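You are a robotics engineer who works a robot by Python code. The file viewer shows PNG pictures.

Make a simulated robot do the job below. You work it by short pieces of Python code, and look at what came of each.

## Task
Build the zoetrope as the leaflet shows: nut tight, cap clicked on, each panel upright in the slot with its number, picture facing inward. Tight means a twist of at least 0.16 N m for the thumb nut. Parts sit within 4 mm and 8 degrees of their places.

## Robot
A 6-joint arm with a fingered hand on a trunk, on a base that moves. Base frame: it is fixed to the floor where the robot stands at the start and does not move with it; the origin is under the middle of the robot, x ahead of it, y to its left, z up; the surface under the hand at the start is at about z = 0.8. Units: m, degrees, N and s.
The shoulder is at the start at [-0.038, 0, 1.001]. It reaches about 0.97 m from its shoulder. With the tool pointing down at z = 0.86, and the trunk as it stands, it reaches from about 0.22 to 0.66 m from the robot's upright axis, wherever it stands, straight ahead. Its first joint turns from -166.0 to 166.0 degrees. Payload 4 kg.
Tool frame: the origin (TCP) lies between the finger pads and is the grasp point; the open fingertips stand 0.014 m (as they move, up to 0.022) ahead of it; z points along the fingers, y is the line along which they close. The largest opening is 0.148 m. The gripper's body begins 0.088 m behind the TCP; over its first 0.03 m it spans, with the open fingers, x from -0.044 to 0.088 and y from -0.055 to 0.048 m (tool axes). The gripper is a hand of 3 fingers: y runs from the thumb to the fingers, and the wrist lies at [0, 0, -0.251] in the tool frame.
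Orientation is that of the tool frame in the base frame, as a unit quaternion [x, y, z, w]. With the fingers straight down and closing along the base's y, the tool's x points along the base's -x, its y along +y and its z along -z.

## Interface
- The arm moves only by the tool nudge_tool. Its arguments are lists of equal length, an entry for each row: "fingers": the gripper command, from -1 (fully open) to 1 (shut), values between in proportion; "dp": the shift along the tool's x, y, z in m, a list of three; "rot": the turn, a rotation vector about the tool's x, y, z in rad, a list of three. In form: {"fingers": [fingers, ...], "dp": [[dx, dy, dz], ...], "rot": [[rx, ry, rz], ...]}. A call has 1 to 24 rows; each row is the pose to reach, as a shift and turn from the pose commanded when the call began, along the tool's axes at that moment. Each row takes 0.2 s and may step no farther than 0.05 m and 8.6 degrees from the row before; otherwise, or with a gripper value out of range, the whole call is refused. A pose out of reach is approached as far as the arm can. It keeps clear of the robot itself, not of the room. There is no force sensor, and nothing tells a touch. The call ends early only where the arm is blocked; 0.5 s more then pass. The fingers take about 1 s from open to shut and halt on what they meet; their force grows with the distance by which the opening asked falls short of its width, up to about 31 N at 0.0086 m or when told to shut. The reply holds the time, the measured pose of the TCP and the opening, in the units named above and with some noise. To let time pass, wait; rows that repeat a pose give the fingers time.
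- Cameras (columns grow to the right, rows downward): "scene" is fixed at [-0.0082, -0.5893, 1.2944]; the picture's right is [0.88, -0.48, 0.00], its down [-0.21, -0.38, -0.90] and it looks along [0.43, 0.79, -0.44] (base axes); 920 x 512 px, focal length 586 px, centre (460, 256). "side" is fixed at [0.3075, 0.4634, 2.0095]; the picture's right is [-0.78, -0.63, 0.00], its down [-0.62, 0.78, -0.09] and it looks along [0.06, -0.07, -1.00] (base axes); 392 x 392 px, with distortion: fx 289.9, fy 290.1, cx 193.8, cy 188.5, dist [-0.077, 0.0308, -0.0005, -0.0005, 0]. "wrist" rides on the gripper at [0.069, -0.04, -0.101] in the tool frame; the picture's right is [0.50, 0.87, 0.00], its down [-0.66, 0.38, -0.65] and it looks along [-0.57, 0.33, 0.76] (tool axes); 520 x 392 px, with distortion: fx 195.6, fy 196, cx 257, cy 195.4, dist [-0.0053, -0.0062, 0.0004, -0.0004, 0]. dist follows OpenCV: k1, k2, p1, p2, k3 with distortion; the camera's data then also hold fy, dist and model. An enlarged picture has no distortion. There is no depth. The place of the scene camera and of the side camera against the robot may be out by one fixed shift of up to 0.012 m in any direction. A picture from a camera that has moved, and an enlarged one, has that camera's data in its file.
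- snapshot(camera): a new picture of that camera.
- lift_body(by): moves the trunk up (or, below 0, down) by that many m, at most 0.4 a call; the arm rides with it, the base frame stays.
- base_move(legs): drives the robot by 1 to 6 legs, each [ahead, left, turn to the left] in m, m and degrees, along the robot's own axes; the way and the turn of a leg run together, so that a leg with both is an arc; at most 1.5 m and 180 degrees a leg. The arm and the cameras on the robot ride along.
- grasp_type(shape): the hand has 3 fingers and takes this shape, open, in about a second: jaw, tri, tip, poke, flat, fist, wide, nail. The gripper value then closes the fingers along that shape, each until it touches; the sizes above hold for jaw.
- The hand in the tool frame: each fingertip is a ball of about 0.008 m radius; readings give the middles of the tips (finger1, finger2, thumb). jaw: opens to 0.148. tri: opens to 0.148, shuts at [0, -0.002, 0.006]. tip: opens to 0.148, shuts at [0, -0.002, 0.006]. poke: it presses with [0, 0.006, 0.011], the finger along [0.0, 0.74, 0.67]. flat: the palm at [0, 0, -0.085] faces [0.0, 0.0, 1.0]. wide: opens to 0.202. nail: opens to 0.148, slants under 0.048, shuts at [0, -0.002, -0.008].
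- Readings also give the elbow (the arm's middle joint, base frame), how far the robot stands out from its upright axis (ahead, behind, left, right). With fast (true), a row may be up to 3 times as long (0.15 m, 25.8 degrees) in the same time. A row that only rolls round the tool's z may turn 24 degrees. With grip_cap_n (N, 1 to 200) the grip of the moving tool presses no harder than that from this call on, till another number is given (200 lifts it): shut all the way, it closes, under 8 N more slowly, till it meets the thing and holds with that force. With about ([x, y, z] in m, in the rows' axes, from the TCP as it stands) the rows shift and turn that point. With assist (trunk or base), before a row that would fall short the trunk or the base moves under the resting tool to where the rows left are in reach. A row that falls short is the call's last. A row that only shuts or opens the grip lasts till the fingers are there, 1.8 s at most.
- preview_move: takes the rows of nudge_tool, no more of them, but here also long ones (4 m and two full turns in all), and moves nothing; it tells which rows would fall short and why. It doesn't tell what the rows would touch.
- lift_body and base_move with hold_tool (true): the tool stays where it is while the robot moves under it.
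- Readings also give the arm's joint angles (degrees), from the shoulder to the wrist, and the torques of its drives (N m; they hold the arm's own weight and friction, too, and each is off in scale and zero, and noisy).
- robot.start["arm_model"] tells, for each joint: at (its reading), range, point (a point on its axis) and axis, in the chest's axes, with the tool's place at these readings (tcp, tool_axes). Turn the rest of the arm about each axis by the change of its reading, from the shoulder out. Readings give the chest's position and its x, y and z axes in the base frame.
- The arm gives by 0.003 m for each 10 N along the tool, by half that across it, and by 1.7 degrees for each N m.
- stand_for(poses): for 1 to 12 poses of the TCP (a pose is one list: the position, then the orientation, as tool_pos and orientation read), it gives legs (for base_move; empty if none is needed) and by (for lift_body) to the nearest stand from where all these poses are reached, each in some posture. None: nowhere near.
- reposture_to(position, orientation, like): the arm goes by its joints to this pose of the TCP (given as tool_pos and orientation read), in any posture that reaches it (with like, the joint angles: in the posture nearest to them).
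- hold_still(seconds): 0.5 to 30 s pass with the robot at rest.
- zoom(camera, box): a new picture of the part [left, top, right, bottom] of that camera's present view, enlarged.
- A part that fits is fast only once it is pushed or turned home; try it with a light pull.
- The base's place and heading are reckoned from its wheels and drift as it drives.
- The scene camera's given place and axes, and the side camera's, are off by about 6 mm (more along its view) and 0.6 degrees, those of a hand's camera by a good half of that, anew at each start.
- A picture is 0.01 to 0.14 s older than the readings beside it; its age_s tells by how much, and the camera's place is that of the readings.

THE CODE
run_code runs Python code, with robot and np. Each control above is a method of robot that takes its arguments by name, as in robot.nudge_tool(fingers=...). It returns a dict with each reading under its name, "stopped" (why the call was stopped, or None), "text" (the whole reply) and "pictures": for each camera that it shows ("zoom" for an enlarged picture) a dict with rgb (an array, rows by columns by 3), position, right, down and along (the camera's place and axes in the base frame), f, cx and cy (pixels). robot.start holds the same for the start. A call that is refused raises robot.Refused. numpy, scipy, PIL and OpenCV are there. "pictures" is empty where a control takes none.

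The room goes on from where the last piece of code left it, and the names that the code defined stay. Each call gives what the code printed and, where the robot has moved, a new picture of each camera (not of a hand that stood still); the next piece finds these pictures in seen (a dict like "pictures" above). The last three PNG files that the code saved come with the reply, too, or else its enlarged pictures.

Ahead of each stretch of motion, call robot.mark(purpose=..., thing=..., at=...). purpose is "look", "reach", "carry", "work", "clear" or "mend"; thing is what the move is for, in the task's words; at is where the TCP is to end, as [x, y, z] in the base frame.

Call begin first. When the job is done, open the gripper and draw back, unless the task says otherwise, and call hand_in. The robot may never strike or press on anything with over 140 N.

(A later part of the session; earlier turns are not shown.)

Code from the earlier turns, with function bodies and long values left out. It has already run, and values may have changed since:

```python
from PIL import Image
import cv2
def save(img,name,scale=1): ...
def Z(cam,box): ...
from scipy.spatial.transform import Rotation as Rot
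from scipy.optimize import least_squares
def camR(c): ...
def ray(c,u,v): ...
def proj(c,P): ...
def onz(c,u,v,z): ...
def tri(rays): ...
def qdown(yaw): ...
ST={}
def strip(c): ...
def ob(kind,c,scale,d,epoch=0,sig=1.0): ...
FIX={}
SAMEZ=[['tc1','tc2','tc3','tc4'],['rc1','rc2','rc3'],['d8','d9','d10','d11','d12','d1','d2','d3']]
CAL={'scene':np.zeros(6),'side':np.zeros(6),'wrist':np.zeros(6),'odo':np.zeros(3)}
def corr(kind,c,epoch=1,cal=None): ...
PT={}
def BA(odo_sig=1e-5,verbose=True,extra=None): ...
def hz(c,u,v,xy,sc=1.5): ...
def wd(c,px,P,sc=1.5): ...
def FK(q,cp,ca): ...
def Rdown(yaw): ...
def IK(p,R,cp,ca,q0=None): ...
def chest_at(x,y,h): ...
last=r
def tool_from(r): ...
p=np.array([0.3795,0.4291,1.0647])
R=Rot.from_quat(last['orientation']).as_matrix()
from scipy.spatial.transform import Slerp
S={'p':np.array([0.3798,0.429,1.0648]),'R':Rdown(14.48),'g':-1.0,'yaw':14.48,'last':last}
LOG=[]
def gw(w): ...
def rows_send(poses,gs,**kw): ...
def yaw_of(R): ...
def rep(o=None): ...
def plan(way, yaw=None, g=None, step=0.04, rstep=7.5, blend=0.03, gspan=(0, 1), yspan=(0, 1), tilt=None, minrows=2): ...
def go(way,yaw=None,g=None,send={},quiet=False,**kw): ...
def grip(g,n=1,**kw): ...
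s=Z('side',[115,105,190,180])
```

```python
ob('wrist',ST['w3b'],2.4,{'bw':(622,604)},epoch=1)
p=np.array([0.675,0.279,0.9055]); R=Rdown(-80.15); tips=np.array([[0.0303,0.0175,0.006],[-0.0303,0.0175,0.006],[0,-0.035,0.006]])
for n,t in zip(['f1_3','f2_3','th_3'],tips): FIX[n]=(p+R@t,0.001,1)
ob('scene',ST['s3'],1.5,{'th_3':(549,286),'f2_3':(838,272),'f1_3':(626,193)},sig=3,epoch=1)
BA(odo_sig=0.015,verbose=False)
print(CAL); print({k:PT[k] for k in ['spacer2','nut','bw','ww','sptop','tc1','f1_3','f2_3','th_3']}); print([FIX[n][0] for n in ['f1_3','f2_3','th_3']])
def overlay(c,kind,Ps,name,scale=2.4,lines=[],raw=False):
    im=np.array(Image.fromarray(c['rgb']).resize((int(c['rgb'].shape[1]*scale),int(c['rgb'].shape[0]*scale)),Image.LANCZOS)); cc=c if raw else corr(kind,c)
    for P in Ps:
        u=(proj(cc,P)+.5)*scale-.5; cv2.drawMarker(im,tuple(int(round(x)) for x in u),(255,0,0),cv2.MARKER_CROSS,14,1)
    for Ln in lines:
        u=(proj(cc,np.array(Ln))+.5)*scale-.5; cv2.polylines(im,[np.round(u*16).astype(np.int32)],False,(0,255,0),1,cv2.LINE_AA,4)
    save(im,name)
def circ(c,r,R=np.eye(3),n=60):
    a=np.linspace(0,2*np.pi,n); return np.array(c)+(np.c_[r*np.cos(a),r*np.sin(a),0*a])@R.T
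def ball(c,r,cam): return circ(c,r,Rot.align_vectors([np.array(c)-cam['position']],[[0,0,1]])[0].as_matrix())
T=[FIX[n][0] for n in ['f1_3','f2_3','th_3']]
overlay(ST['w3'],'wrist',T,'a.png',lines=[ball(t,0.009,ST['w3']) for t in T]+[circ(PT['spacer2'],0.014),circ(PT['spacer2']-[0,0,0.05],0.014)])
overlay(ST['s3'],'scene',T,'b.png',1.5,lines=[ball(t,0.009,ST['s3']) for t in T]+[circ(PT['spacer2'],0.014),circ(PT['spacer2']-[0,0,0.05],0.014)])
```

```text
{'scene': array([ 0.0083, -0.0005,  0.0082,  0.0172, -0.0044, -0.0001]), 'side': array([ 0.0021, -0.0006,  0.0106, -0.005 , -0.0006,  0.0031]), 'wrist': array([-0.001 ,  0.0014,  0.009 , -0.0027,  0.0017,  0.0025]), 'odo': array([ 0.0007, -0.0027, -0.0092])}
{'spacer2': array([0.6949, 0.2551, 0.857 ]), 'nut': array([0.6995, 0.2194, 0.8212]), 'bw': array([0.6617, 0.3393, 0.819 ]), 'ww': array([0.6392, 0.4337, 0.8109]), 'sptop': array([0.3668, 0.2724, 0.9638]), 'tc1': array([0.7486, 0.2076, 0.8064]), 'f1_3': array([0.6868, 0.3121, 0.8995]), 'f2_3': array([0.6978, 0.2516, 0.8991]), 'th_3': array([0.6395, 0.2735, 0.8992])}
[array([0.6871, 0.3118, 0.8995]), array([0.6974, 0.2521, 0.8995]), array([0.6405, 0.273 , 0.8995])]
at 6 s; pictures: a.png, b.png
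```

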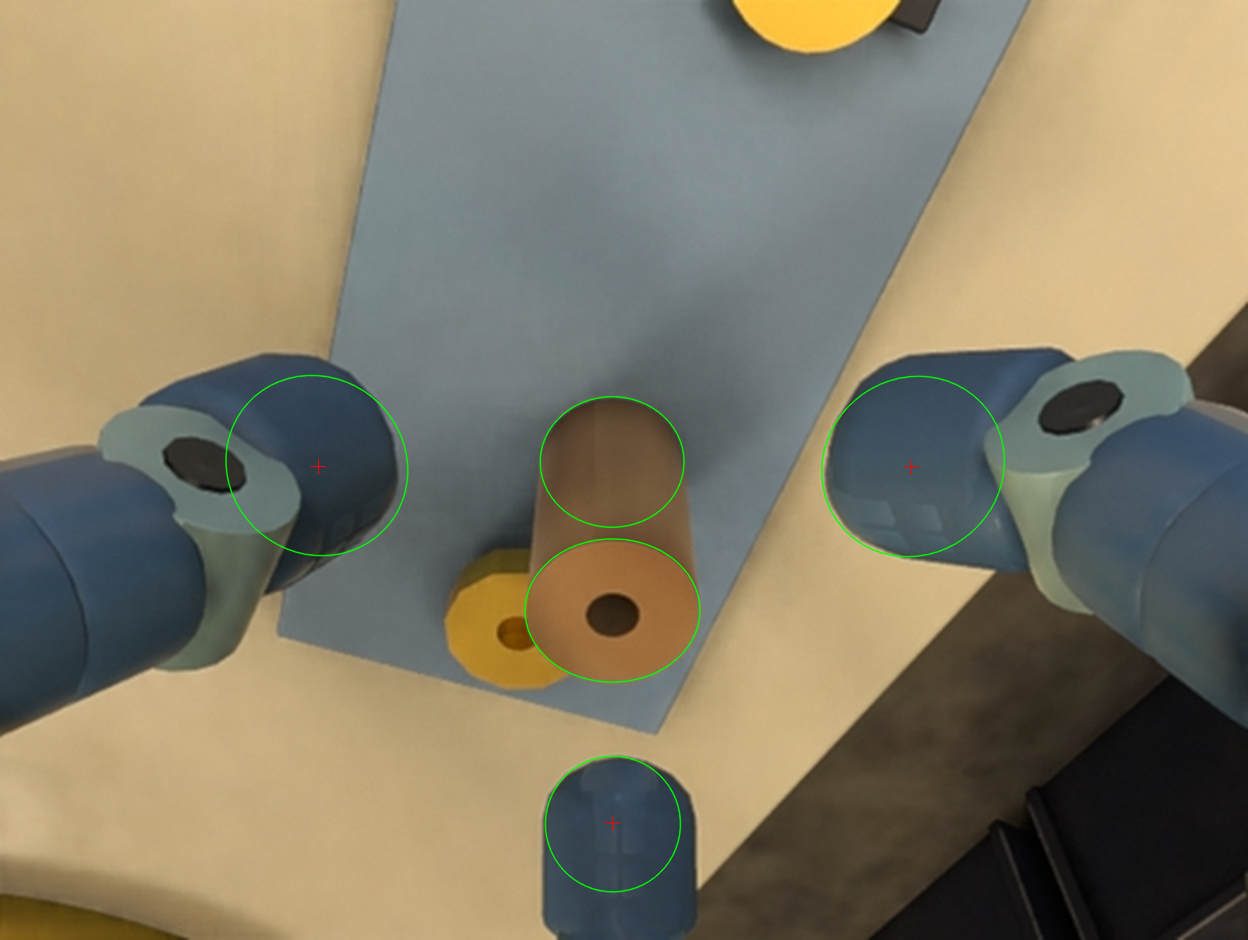

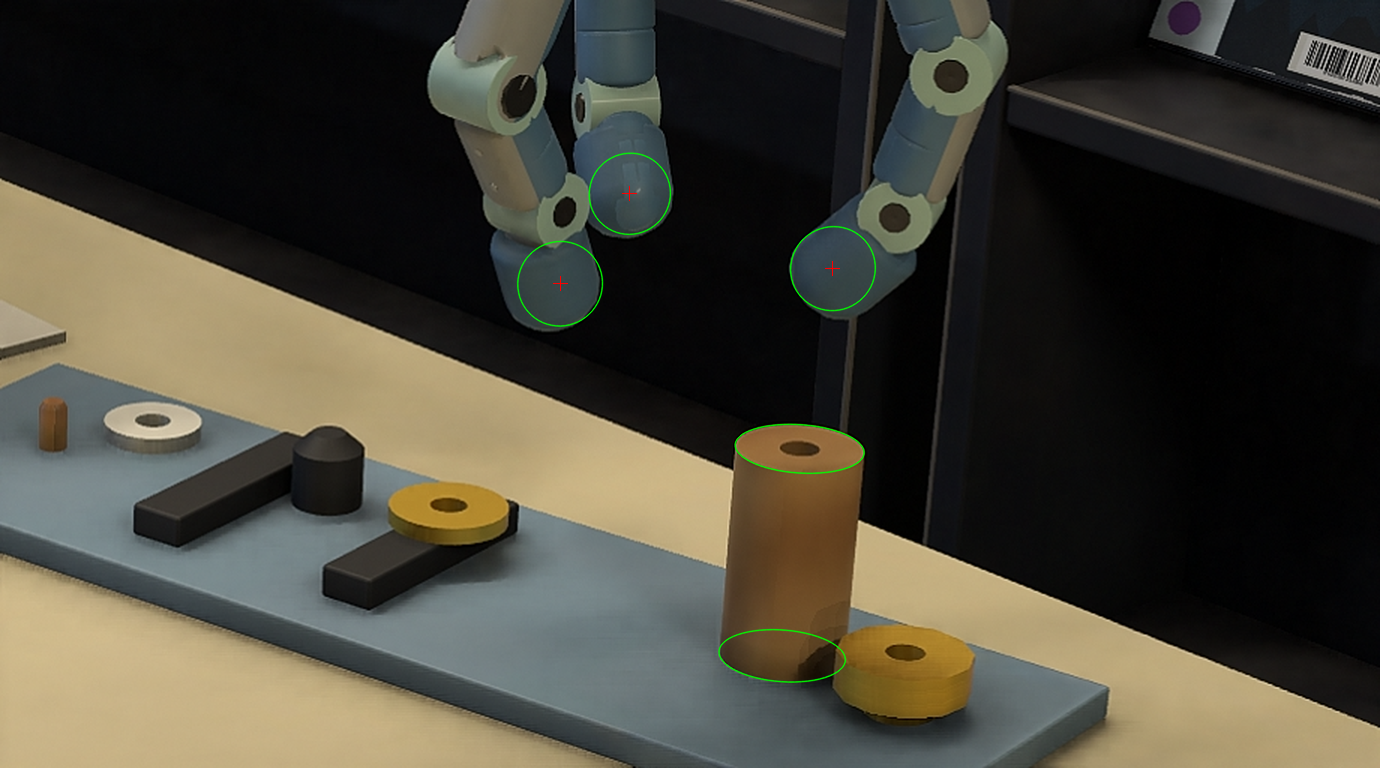

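```python
S['p']=S['p']+[0.001,0.001,0.0005]; S['yaw']=-80.15; S['R']=Rdown(-80.15)
sp=PT['spacer2']
robot.mark(purpose='reach',thing='spacer',at=[sp[0],sp[1],0.856])
o=go([[sp[0],sp[1],0.888],[sp[0],sp[1],0.856]],g=gw(0.045),step=0.02,blend=0.015,gspan=(0.5,1))
o=grip(1.0,grip_cap_n=12)
ST['w4']=Z('wrist',[190,165,330,270]); save(ST['w4']['rgb'],'a.png',2.4)
ST['s4']=Z('scene',[485,170,638,255]); save(ST['s4']['rgb'],'b.png',1.5)
```

```text
t 7.9 cmd [0.6949 0.2551 0.856 ] err mm [ 0.3 -1.6  1.8] rot err [ 0.01 -0.16  0.13] w 0.0438 None
  q [14.2, 39.7, 0.0, 62.5, 3.1, 66.8, -10.5] tau [1.31, -24.27, -0.29, -6.84, 0.03, -0.05, -0.09] chest [0.0186, 0.2343, 1.0058] tips [[0.0243, 0.0148, 0.0059], [-0.0256, 0.0147, 0.006], [-0.0001, -0.0298, 0.0061]]
t 9.2 cmd [0.6949 0.2551 0.856 ] err mm [ 0.4 -1.6  2.1] rot err [ 0.01 -0.16  0.13] w 0.0226 None
  q [14.2, 39.6, 0.0, 62.5, 3.1, 66.8, -10.5] tau [0.93, -23.36, -0.1, -7.06, -0.01, -0.09, -0.05] chest [0.0187, 0.2343, 1.0058] tips [[0.0156, 0.0088, 0.0054], [-0.0182, 0.0097, 0.006], [0.0004, -0.0191, 0.0054]]
at 9 s; pictures: scene, wrist, side, a.png, b.png
```

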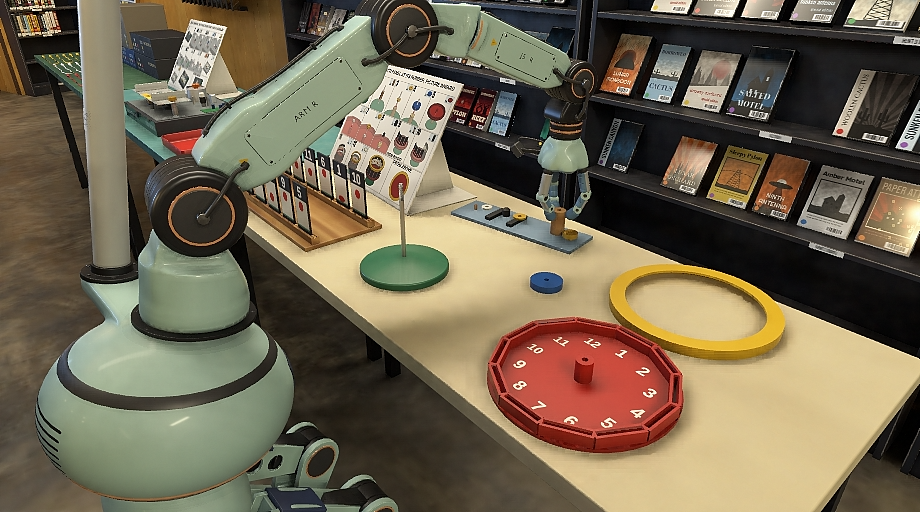

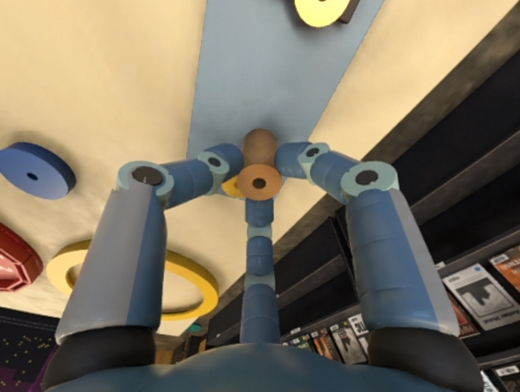

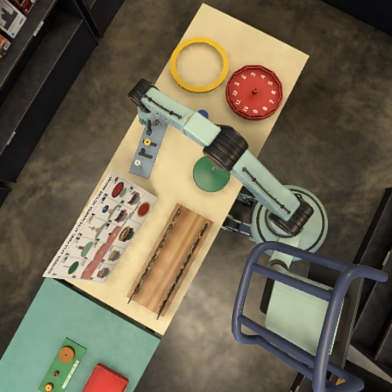

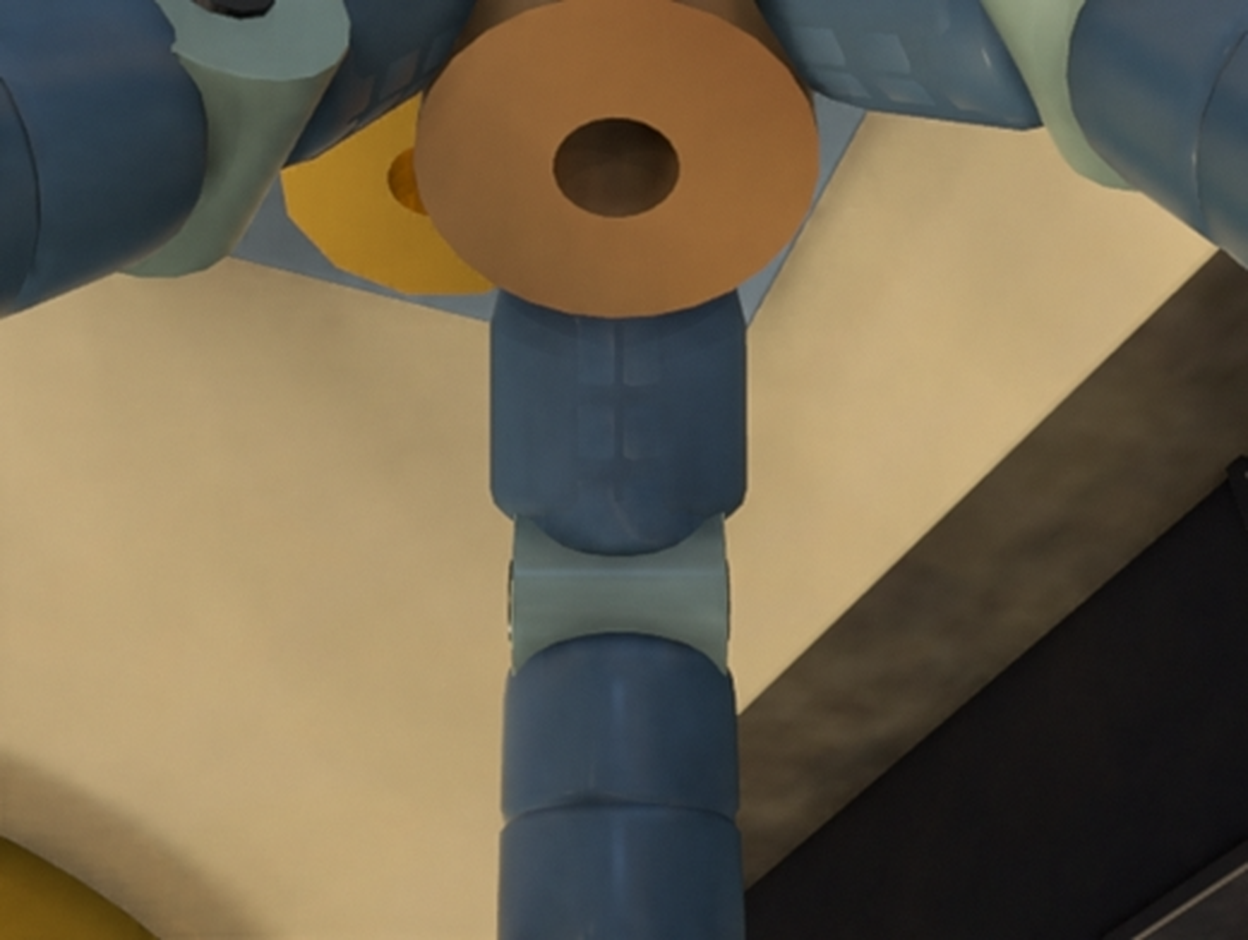

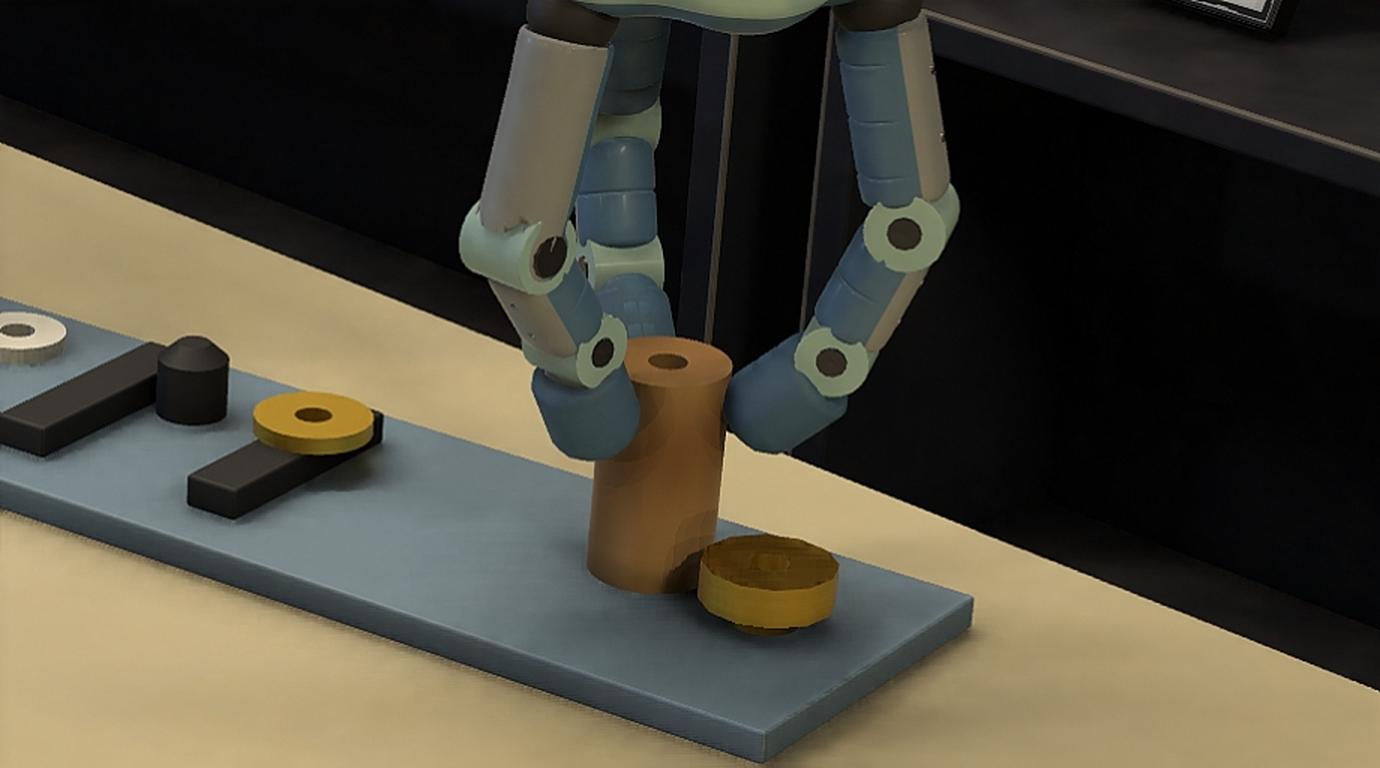

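```python
ob('wrist',ST['w4'],2.4,{'spacer3':(616,167)},epoch=1); ob('scene',ST['s4'],1.5,{'spacer3':(668,361)},epoch=1)
SAMEZ[-1].append('spacer3')
s=PT['sptop']
robot.mark(purpose='carry',thing='spacer',at=[s[0],s[1],0.882])
o=go([[S['p'][0],S['p'][1],0.92],[0.46,0.268,1.04],[s[0],s[1],1.04],[s[0],s[1],1.021]],blend=[0.04,0.06,0.02])
def zat(cam,P,hw,name=None,scale=None):
    c=corr(cam,robot.snapshot(camera=cam)['pictures'][cam]); u,v=proj(c,P); H,W=c['rgb'].shape[:2]
    hh=hw*H/W; u=np.clip(u,hw,W-hw); v=np.clip(v,hh,H-hh)
    z=Z(cam,[int(round(u-hw)),int(round(v-hh)),int(round(u+hw)),int(round(v+hh))])
    if name: save(z['rgb'],name,scale or {'scene':1.5,'wrist':2.4,'side':2.6}[cam])
    return z
ST['w5']=zat('wrist',s+[0,0,-0.01],95,'a.png'); ST['s5']=zat('scene',s+[0,0,0.015],77,'b.png')
```

```text
t 12.1 cmd [0.3668 0.2724 1.021 ] err mm [-0.  -1.1  0.1] rot err [ 0.01 -0.16  0.13] w 0.0223 None
  q [11.3, -18.7, 0.0, 121.4, 2.4, 66.0, -7.5] tau [0.3, -6.5, -0.13, -7.38, 0.07, 0.06, -0.07] chest [0.0187, 0.2343, 1.0058] tips [[0.0156, 0.0088, 0.0054], [-0.0171, 0.0101, 0.0051], [0.0004, -0.0182, 0.0061]]
at 12 s; pictures: scene, wrist, side, a.png, b.png
```

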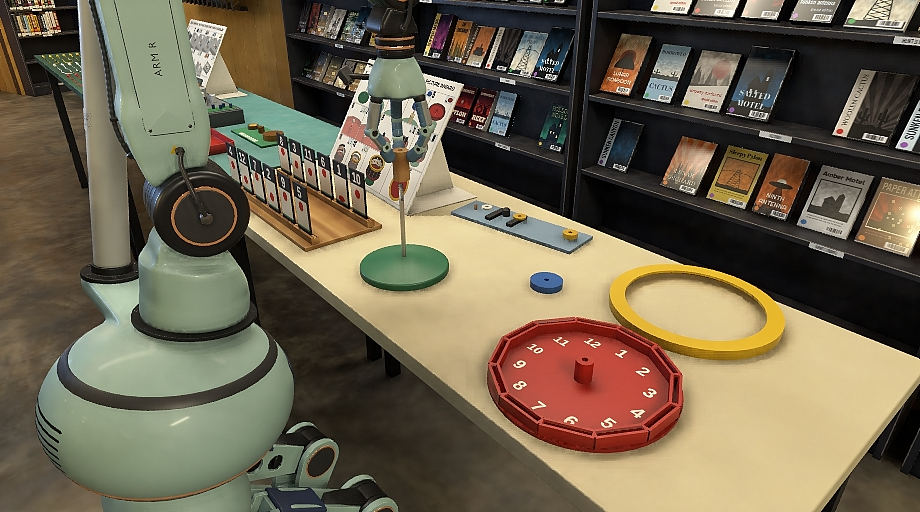

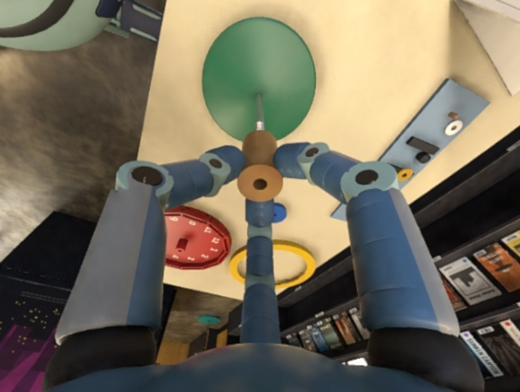

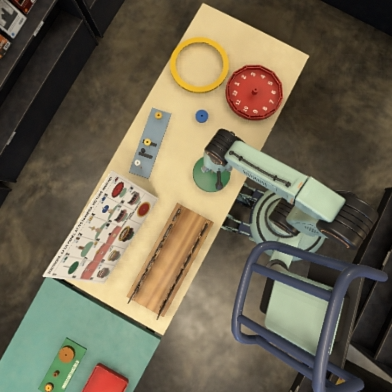

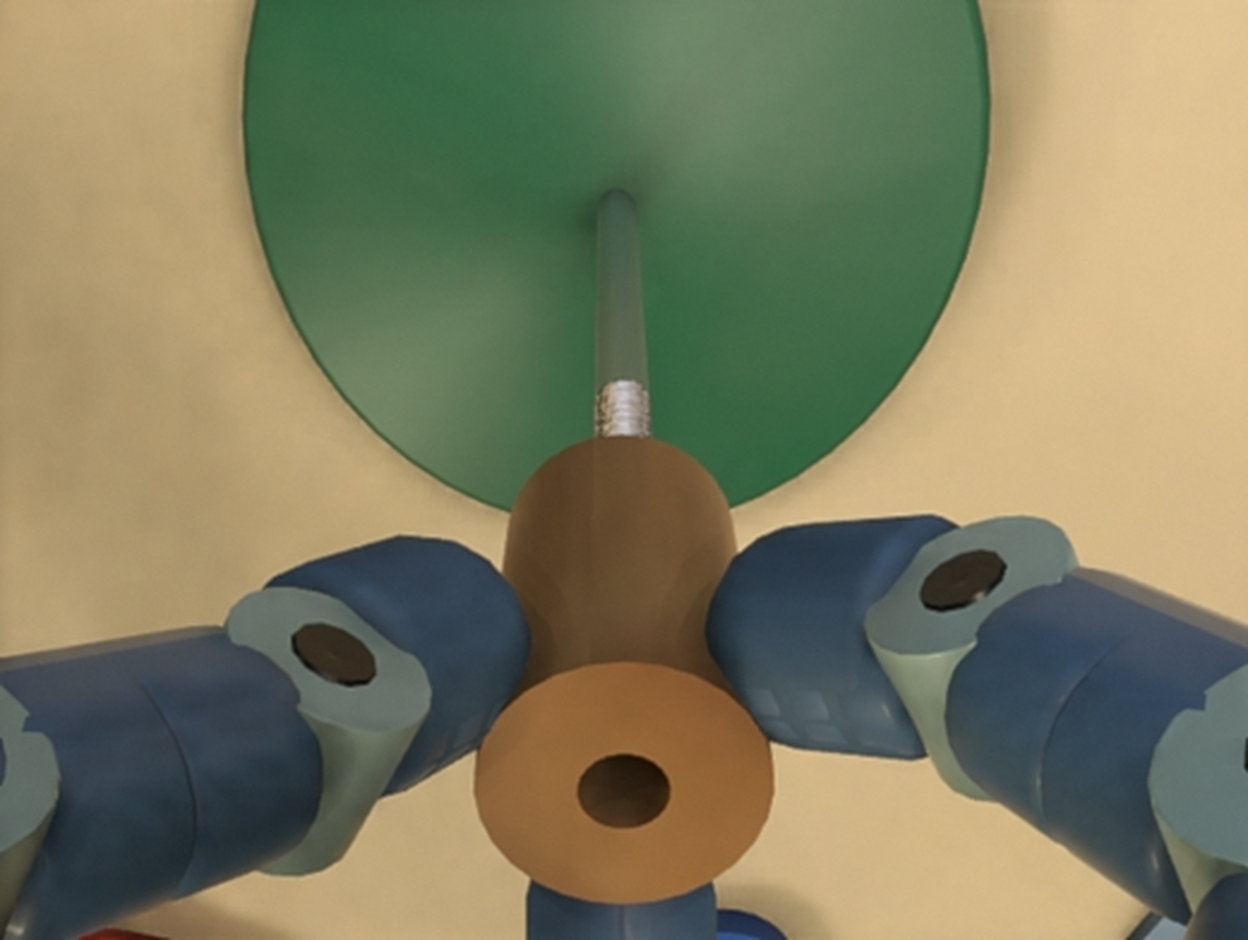

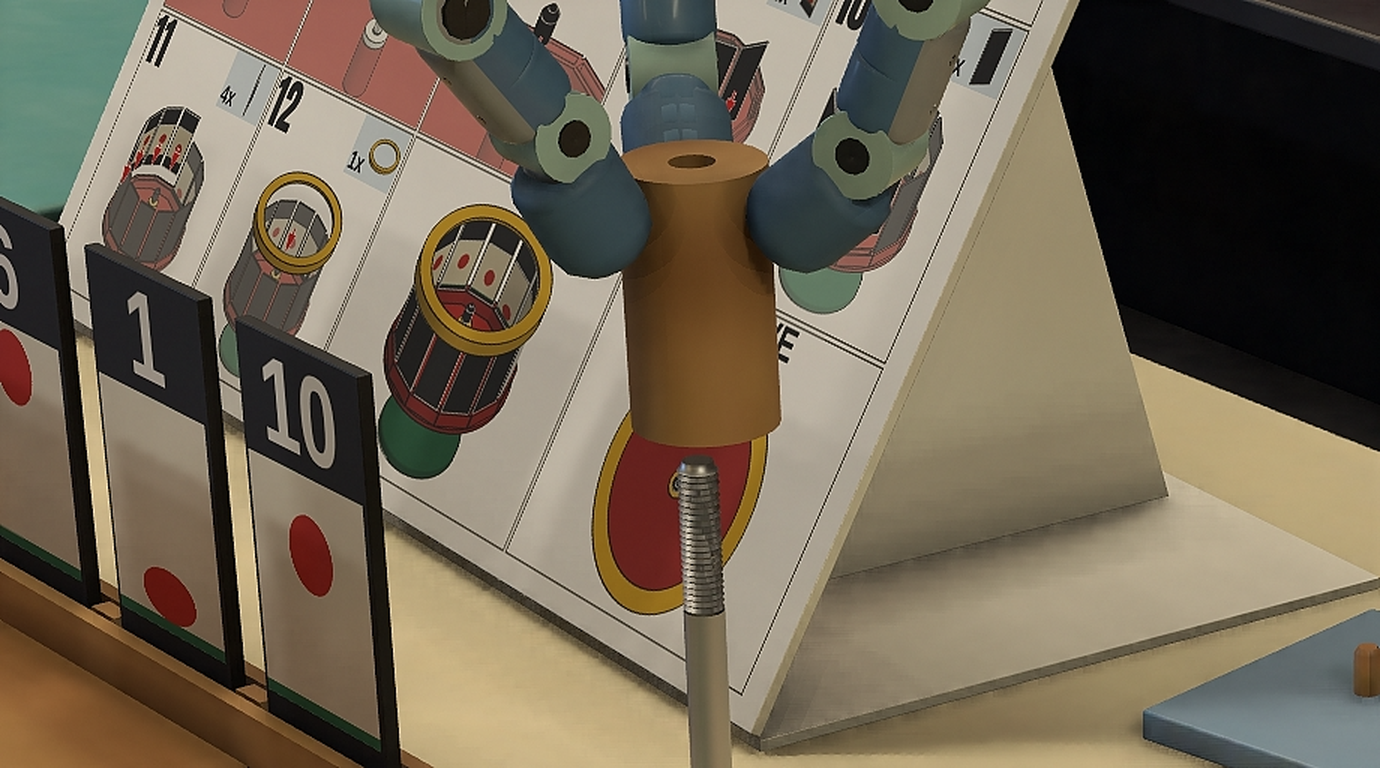

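```python
from scipy.ndimage import map_coordinates, gaussian_filter
def prep(c):
    if '_f' not in c: c['_f']=gaussian_filter(np.sqrt(c['rgb'].astype(float)+4)*16,(0.8,0.8,0))
    return c['_f']
def edges(c,P,T,W):
    im=prep(c); u=np.atleast_2d(proj(c,P)); t=np.atleast_2d(proj(c,P+T*1e-4))-u; t/=np.linalg.norm(t,axis=1)[:,None]+1e-12; n=np.c_[-t[:,1],t[:,0]]
    s=np.arange(-W-1,W+1.01,0.25); prof=0
    for a in(-1,0,1):
        q=u[:,None,:]+s[None,:,None]*n[:,None,:]+a*t[:,None,:]
        prof=prof+np.stack([map_coordinates(im[:,:,k],[q[...,1],q[...,0]],order=1,mode='nearest') for k in range(3)],-1)/3
    g=np.linalg.norm(prof[:,8:]-prof[:,:-8],axis=-1)/2; ss=s[4:-4]
    pk=np.zeros_like(g,bool); pk[:,1:-1]=(g[:,1:-1]>=g[:,:-2])&(g[:,1:-1]>=g[:,2:])
    sc_=np.minimum(g,np.maximum(0.5*g.max(1,keepdims=True),6))*np.exp(-0.5*(ss/(W*0.8))**2)*pk+1e-3*g*pk
    i=np.clip(sc_.argmax(1),1,len(ss)-2); k=np.arange(len(u)); a,b,cc=g[k,i-1],g[k,i],g[k,i+1]
    d=ss[i]+0.25*np.clip(0.5*(a-cc)/np.minimum(a-2*b+cc,-1e-9),-1,1)
    H,Wd=im.shape[:2]; ok=(b>2.5)&pk[k,i]&(u[:,0]>3)&(u[:,0]<Wd-4)&(u[:,1]>3)&(u[:,1]<H-4)
    return u+n*d[:,None],n,ok
def efit(model,x0,views,Ws=(8,5,3,2),prior=None,show=None,scales=None,verbose=True):
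    x=np.array(x0,float); x0=x.copy()
    for W in Ws:
        E=[edges(c,*model(x,c,i),W) for i,c in enumerate(views)]
        def res(y):
            r=[((np.atleast_2d(proj(c,model(y,c,i)[0]))-e)*n).sum(1)[ok] for i,(c,(e,n,ok)) in enumerate(zip(views,E))]
            if prior is not None: r.append((y-x0)/prior*0.5)
            return np.concatenate(r)
        s=least_squares(res,x,loss='cauchy',f_scale=max(0.5,W/5),x_scale=1e-3,diff_step=None); x=s.x
    if verbose: print('fit: n',[int(e[2].sum()) for e in E],'med',np.median(np.abs(s.fun)).round(2),'inl',(np.abs(s.fun)<1).mean().round(2))
    if show:
        for i,(c,nm) in enumerate(zip(views,show)):
            if not nm: continue
            sc_=1.5 if c['rgb'].shape[1]>800 else 2.4
            im=cv2.resize(c['rgb'],None,fx=sc_,fy=sc_,interpolation=cv2.INTER_CUBIC)
            for u in np.atleast_2d(proj(c,model(x,c,i)[0])): 
                if np.abs(u).max()<5000: cv2.circle(im,tuple(np.round(((u+.5)*sc_-.5)*16).astype(int).tolist()),20,(0,255,0),-1,cv2.LINE_AA,4)
            save(im,nm)
    return x
def frame(ax,ay):
    return Rot.from_rotvec([ax,ay,0]).as_matrix()
def m_circ(cen,r,R,c,a0=0,a1=360,n=40):
    # angles measured from the direction toward the camera
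    d=R.T@(c['position']-cen); b=np.arctan2(d[1],d[0]); a=b+np.radians(np.linspace(a0,a1,n,endpoint=(a1-a0)<360))
    return cen+np.c_[r*np.cos(a),r*np.sin(a),0*a]@R.T, np.c_[-np.sin(a),np.cos(a),0*a]@R.T
def m_sil(cen,r,R,c,h0,h1,n=15,sides=(1,-1)):
    d=R.T@(c['position']-cen); b=np.arctan2(d[1],d[0]); al=np.arccos(r/np.hypot(d[0],d[1])); P=[]
    for sg in sides:
        a=b+sg*al; P.append(cen+np.c_[np.full(n,r*np.cos(a)),np.full(n,r*np.sin(a)),np.linspace(h0,h1,n)]@R.T)
    P=np.vstack(P); return P,np.tile(R[:,2],(len(P),1))
def cat(L): return np.vstack([l[0] for l in L]),np.vstack([l[1] for l in L])
ob('wrist',ST['w5'],2.4,{'spbot':(617,208),'spacer5':(624,791)},epoch=1); ob('scene',ST['s5'],1.5,{'sptop':(697,463),'spacer5':(692,161)},epoch=1)
BA(odo_sig=0.015,verbose=False); print(CAL,PT['sptop'],PT['spacer5'])
V=[corr('scene',ST['s5']),corr('wrist',ST['w5'])]
def m_spacer(x,c,i):
    R=frame(x[3],x[4]); cen=x[:3]; r=x[5]
    L=[m_circ(cen,r,R,c,n=40) if i==1 else m_circ(cen,r,R,c,-60,60,15),m_circ(cen,x[6],R,c,n=20),m_circ(cen-R[:,2]*x[7],r,R,c,-70,70,25)]
    L.append(m_sil(cen,r,R,c,-0.048,-0.025 if i==0 else -0.036))
    return cat(L)
xs=efit(m_spacer,np.r_[PT['spacer5'],0,0,0.014,0.00425,0.05],V,show=['a.png','b.png'])
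print(xs,'bottom',xs[:3]-frame(*xs[3:5])[:,2]*xs[7],np.degrees(xs[3:5]))
def m_spin(x,c,i):
    cen=np.array([x[0],x[1],PT['sptop'][2]])
    return m_sil(cen,x[2+i],np.eye(3),c,-0.055 if i==0 else -0.11,-0.033 if i==0 else -0.04,25)
xp=efit(m_spin,np.r_[PT['sptop'][:2],0.00375,0.00375],V,Ws=(5,3,2)); print(xp*1000)
print('offset mm',(xp[:2]-(xs[:3]-frame(*xs[3:5])[:,2]*xs[7])[:2])*1000)
```

```text
{'scene': array([ 0.0053, -0.0003,  0.0086,  0.0172, -0.0068, -0.0007]), 'side': array([ 0.0021,  0.0018,  0.0115, -0.0061, -0.0013,  0.0006]), 'wrist': array([-0.0006,  0.0016,  0.0092, -0.002 ,  0.0032,  0.001 ]), 'odo': array([-0.0002, -0.0031, -0.0092])} [0.3669 0.2731 0.9629] [0.3679 0.2709 1.0216]
fit: n [89, 107] med 0.2 inl 0.98
[ 0.3679  0.2708  1.0217 -0.0017 -0.0058  0.0141  0.0043  0.0501] bottom [0.3682 0.2707 0.9716] [-0.0986 -0.3317]
fit: n [50, 50] med 0.17 inl 0.99
[366.8865 272.7935   4.0158   4.1485]
offset mm [-1.2938  2.0938]
at 12 s; pictures: a.png, b.png
```

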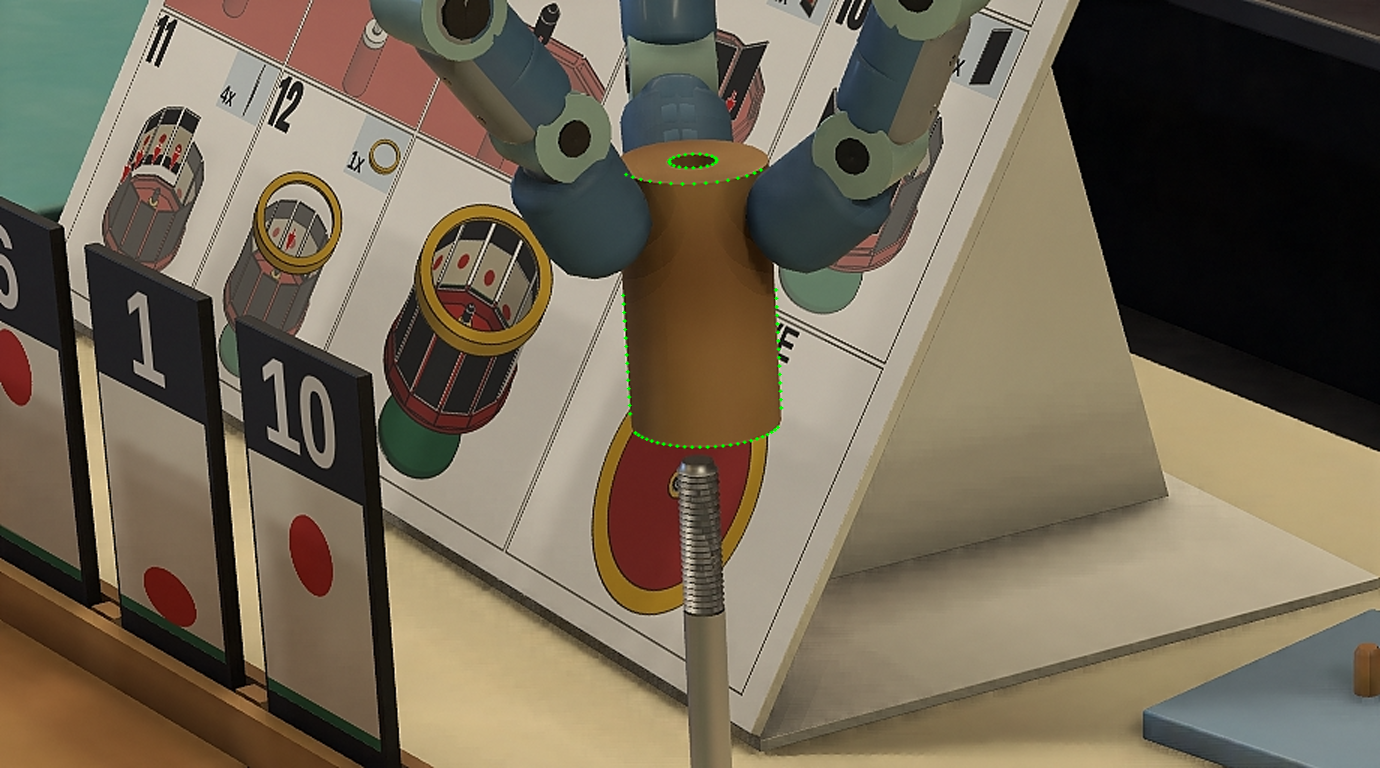

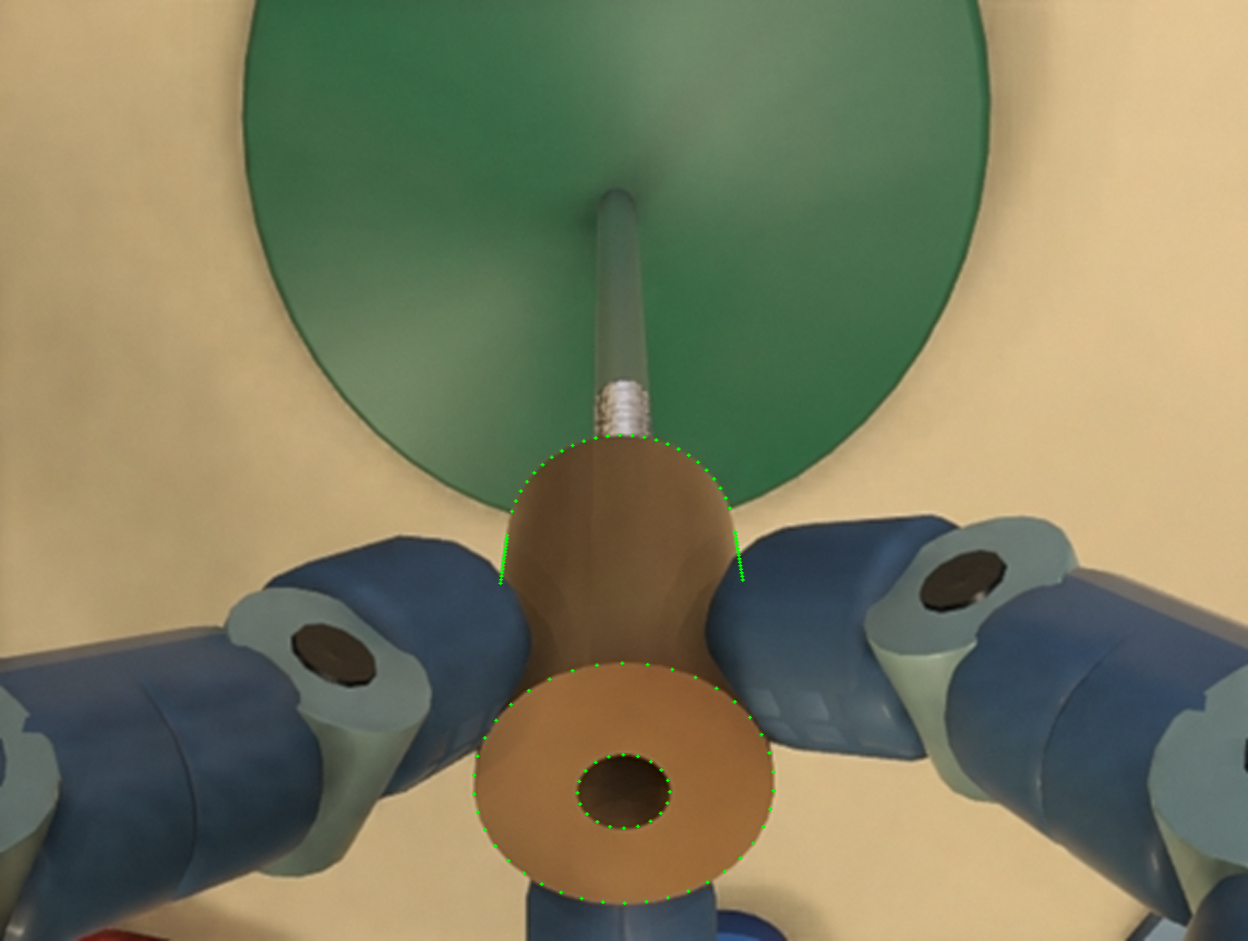

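```python
o=go([S['p']+[-0.0013,0.0021,-0.0065]],step=0.004)
def meas_spacer(x0,show=None):
    V=[corr('scene',zat('scene',x0[:3]-[0,0,0.03],77)),corr('wrist',zat('wrist',x0[:3]-[0,0,0.05],95))]
    xs=efit(m_spacer,x0,V,show=show,prior=np.array([1,1,1,1,1,1e-4,1e-4,1e-4])); xp=efit(m_spin,np.r_[PT['sptop'][:2],0.004,0.004],V,Ws=(5,3,2))
    b=xs[:3]-frame(*xs[3:5])[:,2]*xs[7]; print('bottom',b,'tilt',np.degrees(xs[3:5]),'spindle',xp,'offset mm',(xp[:2]-b[:2])*1000); return xs,xp
x0=xs.copy(); x0[:3]+=[-0.0013,0.0021,-0.0065]
xs,xp=meas_spacer(x0,['a.png',None])
```

```text
t 13.0 cmd [0.3655 0.2745 1.0145] err mm [-0.1 -0.5  0.6] rot err [ 0.01 -0.16  0.13] w 0.0226 None
  q [10.8, -18.6, 0.0, 122.4, 2.3, 65.0, -6.9] tau [0.37, -7.43, -0.06, -7.17, 0.08, -0.02, -0.08] chest [0.0187, 0.2343, 1.0058] tips [[0.0156, 0.0088, 0.0054], [-0.0171, 0.0101, 0.0051], [0.0004, -0.0182, 0.0061]]
fit: n [88, 105] med 0.25 inl 0.94
fit: n [48, 50] med 0.16 inl 0.99
bottom [0.367  0.2739 0.9649] tilt [-0.2935 -0.3486] spindle [0.3674 0.274  0.004  0.0041] offset mm [0.3948 0.1202]
at 13 s; pictures: scene, wrist, side, a.png
```

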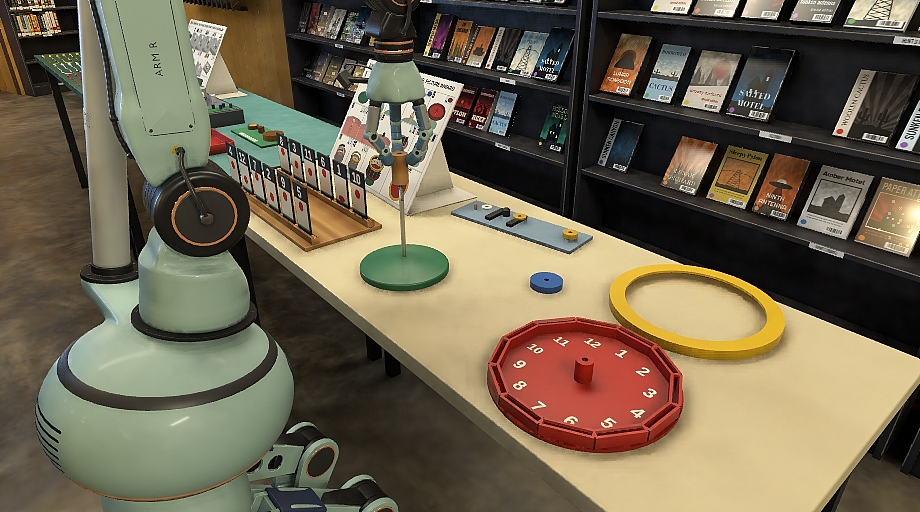

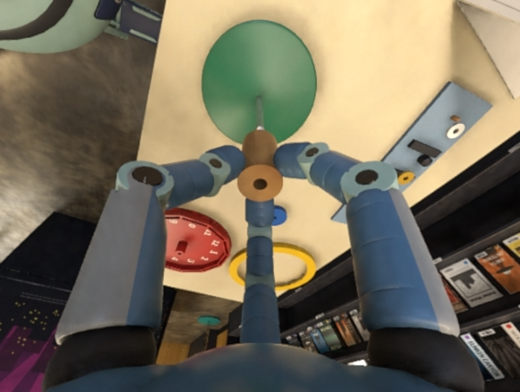

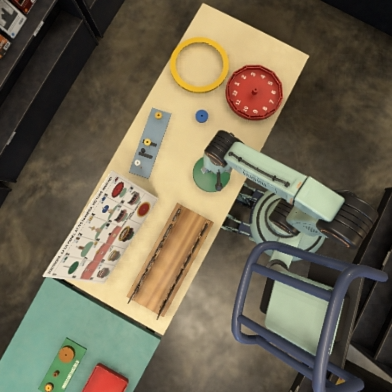

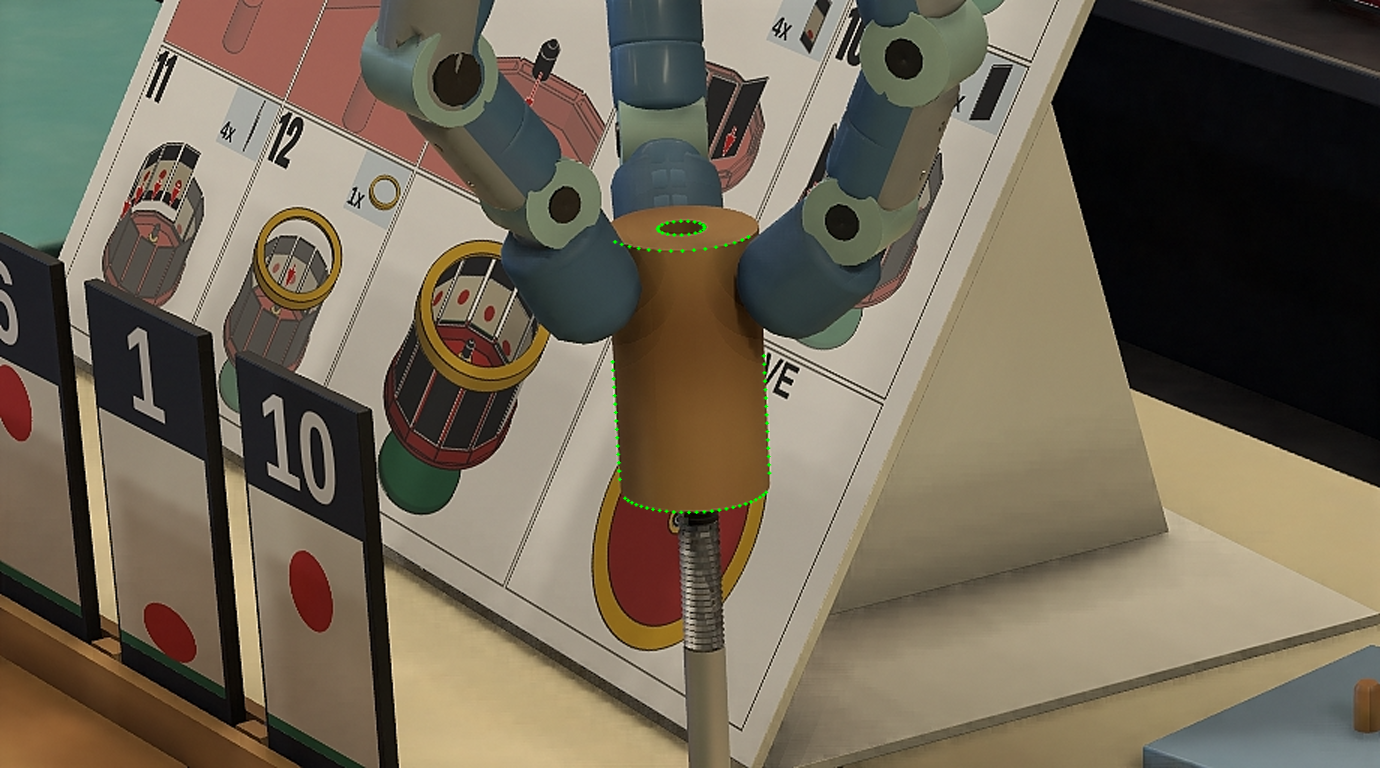

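```python
o=go([S['p']+[0.0004,0.0001,-0.001],S['p']+[0.0004,0.0001,-0.014]],step=0.004,blend=0.001)
x0=xs.copy(); x0[:3]+=[0.0004,0,-0.014]
xs,xp=meas_spacer(x0,['a.png',None])
for p,R,o,cams in LOG:
    pf,Rf=tool_from(o); print(p,((pf-p)*1000).round(1),((np.array(o['tool_pos'])-p)*1000).round(1),np.degrees(Rot.from_matrix(Rf@R.T).as_rotvec()).round(2), list(cams.keys()))
```

```text
t 14.3 cmd [0.3659 0.2746 1.0005] err mm [ 0.1 -1.5 -0.5] rot err [ 0.01 -0.16  0.13] w 0.0226 None
  q [10.8, -17.7, 0.0, 124.1, 2.4, 62.4, -7.1] tau [0.34, -7.18, 0.01, -6.72, 0.06, -0.04, -0.06] chest [0.0187, 0.2343, 1.0058] tips [[0.0156, 0.0088, 0.0054], [-0.0171, 0.0101, 0.0051], [0.0004, -0.0182, 0.0061]]
fit: n [88, 109] med 0.23 inl 0.97
fit: n [50, 46] med 0.18 inl 0.96
bottom [0.3673 0.2739 0.9509] tilt [-0.0322 -0.2649] spindle [0.3673 0.2738 0.004  0.0042] offset mm [-0.0087 -0.1133]
[0.674 0.278 0.905] [1.  1.  0.4] [1.6 0.9 1. ] [ 0.04 -0.05 -0.13] []
[0.6949 0.2551 0.856 ] [-1.3 -1.7  0. ] [ 0.3 -1.6  1.8] [ 0.1  -0.06 -0.01] []
[0.6949 0.2551 0.856 ] [-1.  -1.6  1.1] [ 0.4 -1.6  2.1] [ 0.1  -0.16 -0.01] []
[0.3668 0.2724 1.021 ] [-0.2 -1.3 -0.4] [-0.  -1.1  0.1] [ 0.01 -0.23  0.09] []
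[0.3655 0.2745 1.0145] [-1.  -1.6 -0.3] [-0.1 -0.5  0.6] [-0.01 -0.11 -0.02] []
[0.3659 0.2746 1.0005] [-0.8 -2.  -1. ] [ 0.1 -1.5 -0.5] [ 0.03 -0.11  0.04] []
at 14 s; pictures: scene, wrist, side, a.png
```

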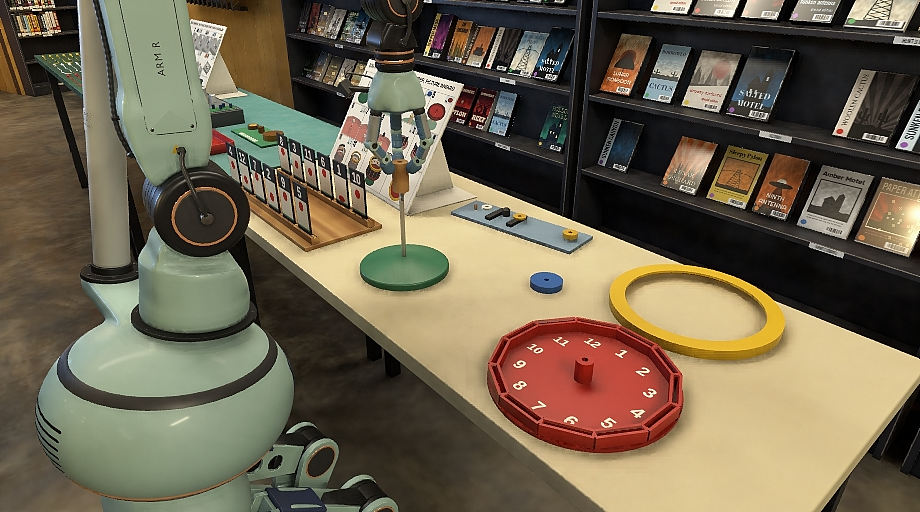

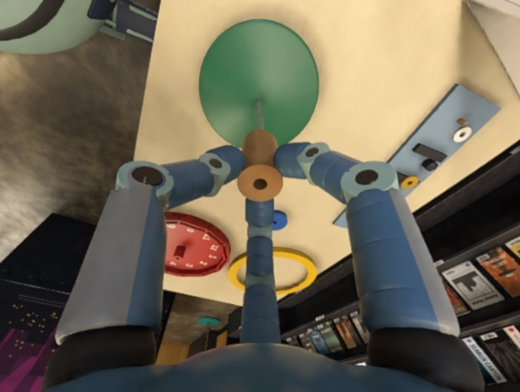

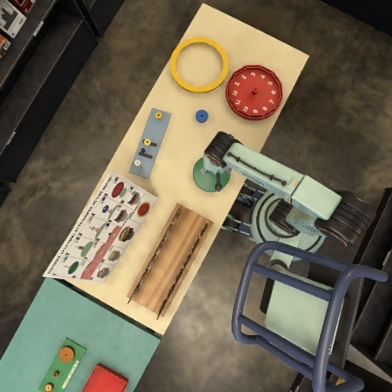

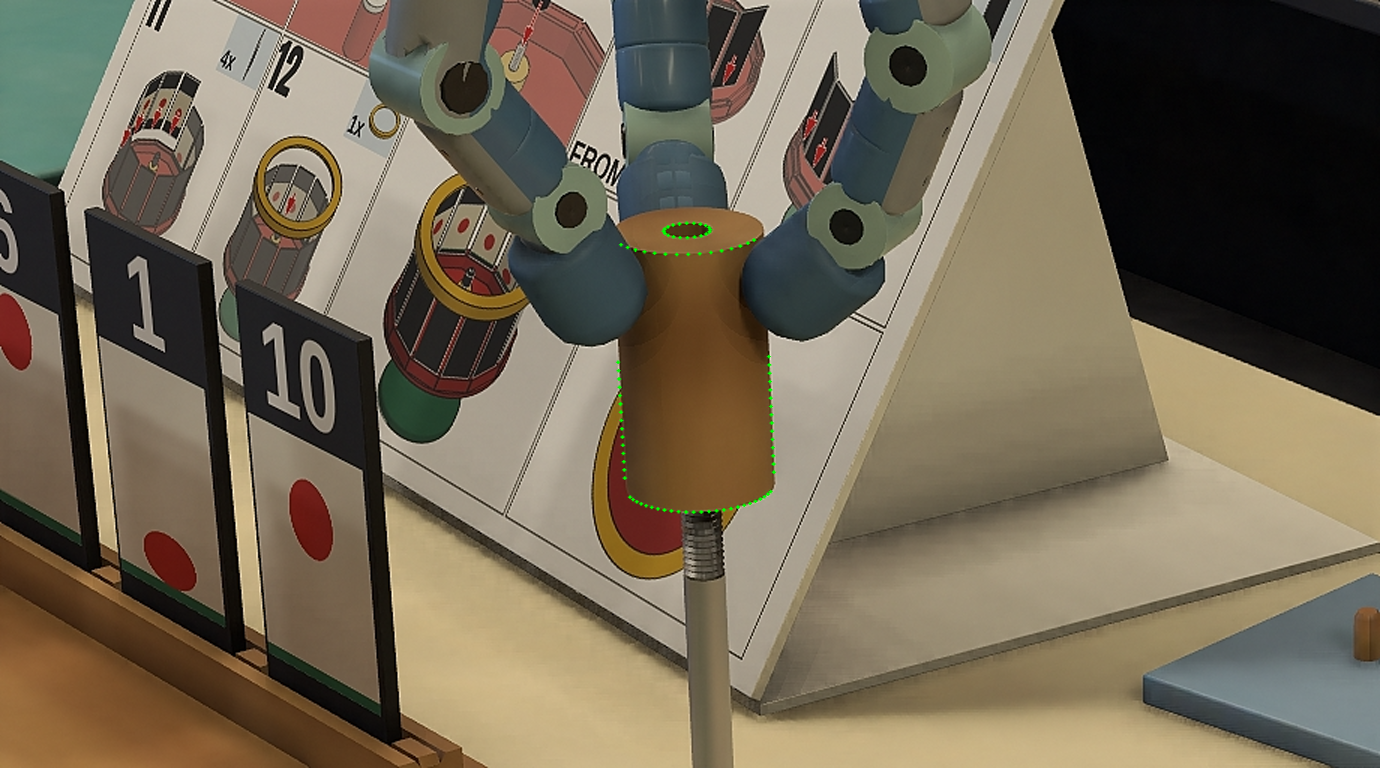

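```python
print(PT['spbot'])
SP=S['p'][:2].copy()   # commanded xy that puts a centred part on the spindle
o=go([[SP[0]-0.0003,SP[1],0.882]],step=0.014)
a=zat('scene',[0.367,0.274,0.9],110,'a.png')
robot.mark(purpose='clear',thing='spacer',at=[SP[0],SP[1],1.0])
o=grip(gw(0.045))
b=zat('scene',[0.367,0.274,0.87],100,'b.png')
```

```text
[0.3668 0.2731 0.8264]
t 16.6 cmd [0.3656 0.2746 0.882 ] err mm [-0.8 -2.3 -0.3] rot err [0.   0.   0.13] w 0.0229 None
  q [9.9, -6.9, 0.0, 135.3, 3.0, 40.4, -7.4] tau [0.06, -9.99, -0.17, -4.9, 0.02, 0.1, -0.06] chest [0.0187, 0.2343, 1.0058] tips [[0.0156, 0.0088, 0.0054], [-0.0171, 0.0101, 0.0051], [0.0004, -0.0182, 0.0061]]
t 17.6 cmd [0.3656 0.2746 0.882 ] err mm [-1.  -2.4  0. ] rot err [ 0.01 -0.16  0.13] w 0.0462 None
  q [9.9, -6.9, 0.0, 135.3, 3.0, 40.4, -7.4] tau [0.03, -9.59, -0.07, -5.88, -0.02, 0.02, -0.01] chest [0.0187, 0.2343, 1.0058] tips [[0.0277, 0.0154, 0.006], [-0.0262, 0.0157, 0.0053], [0.0, -0.03, 0.0057]]
at 18 s; pictures: scene, wrist, side, a.png, b.png
```

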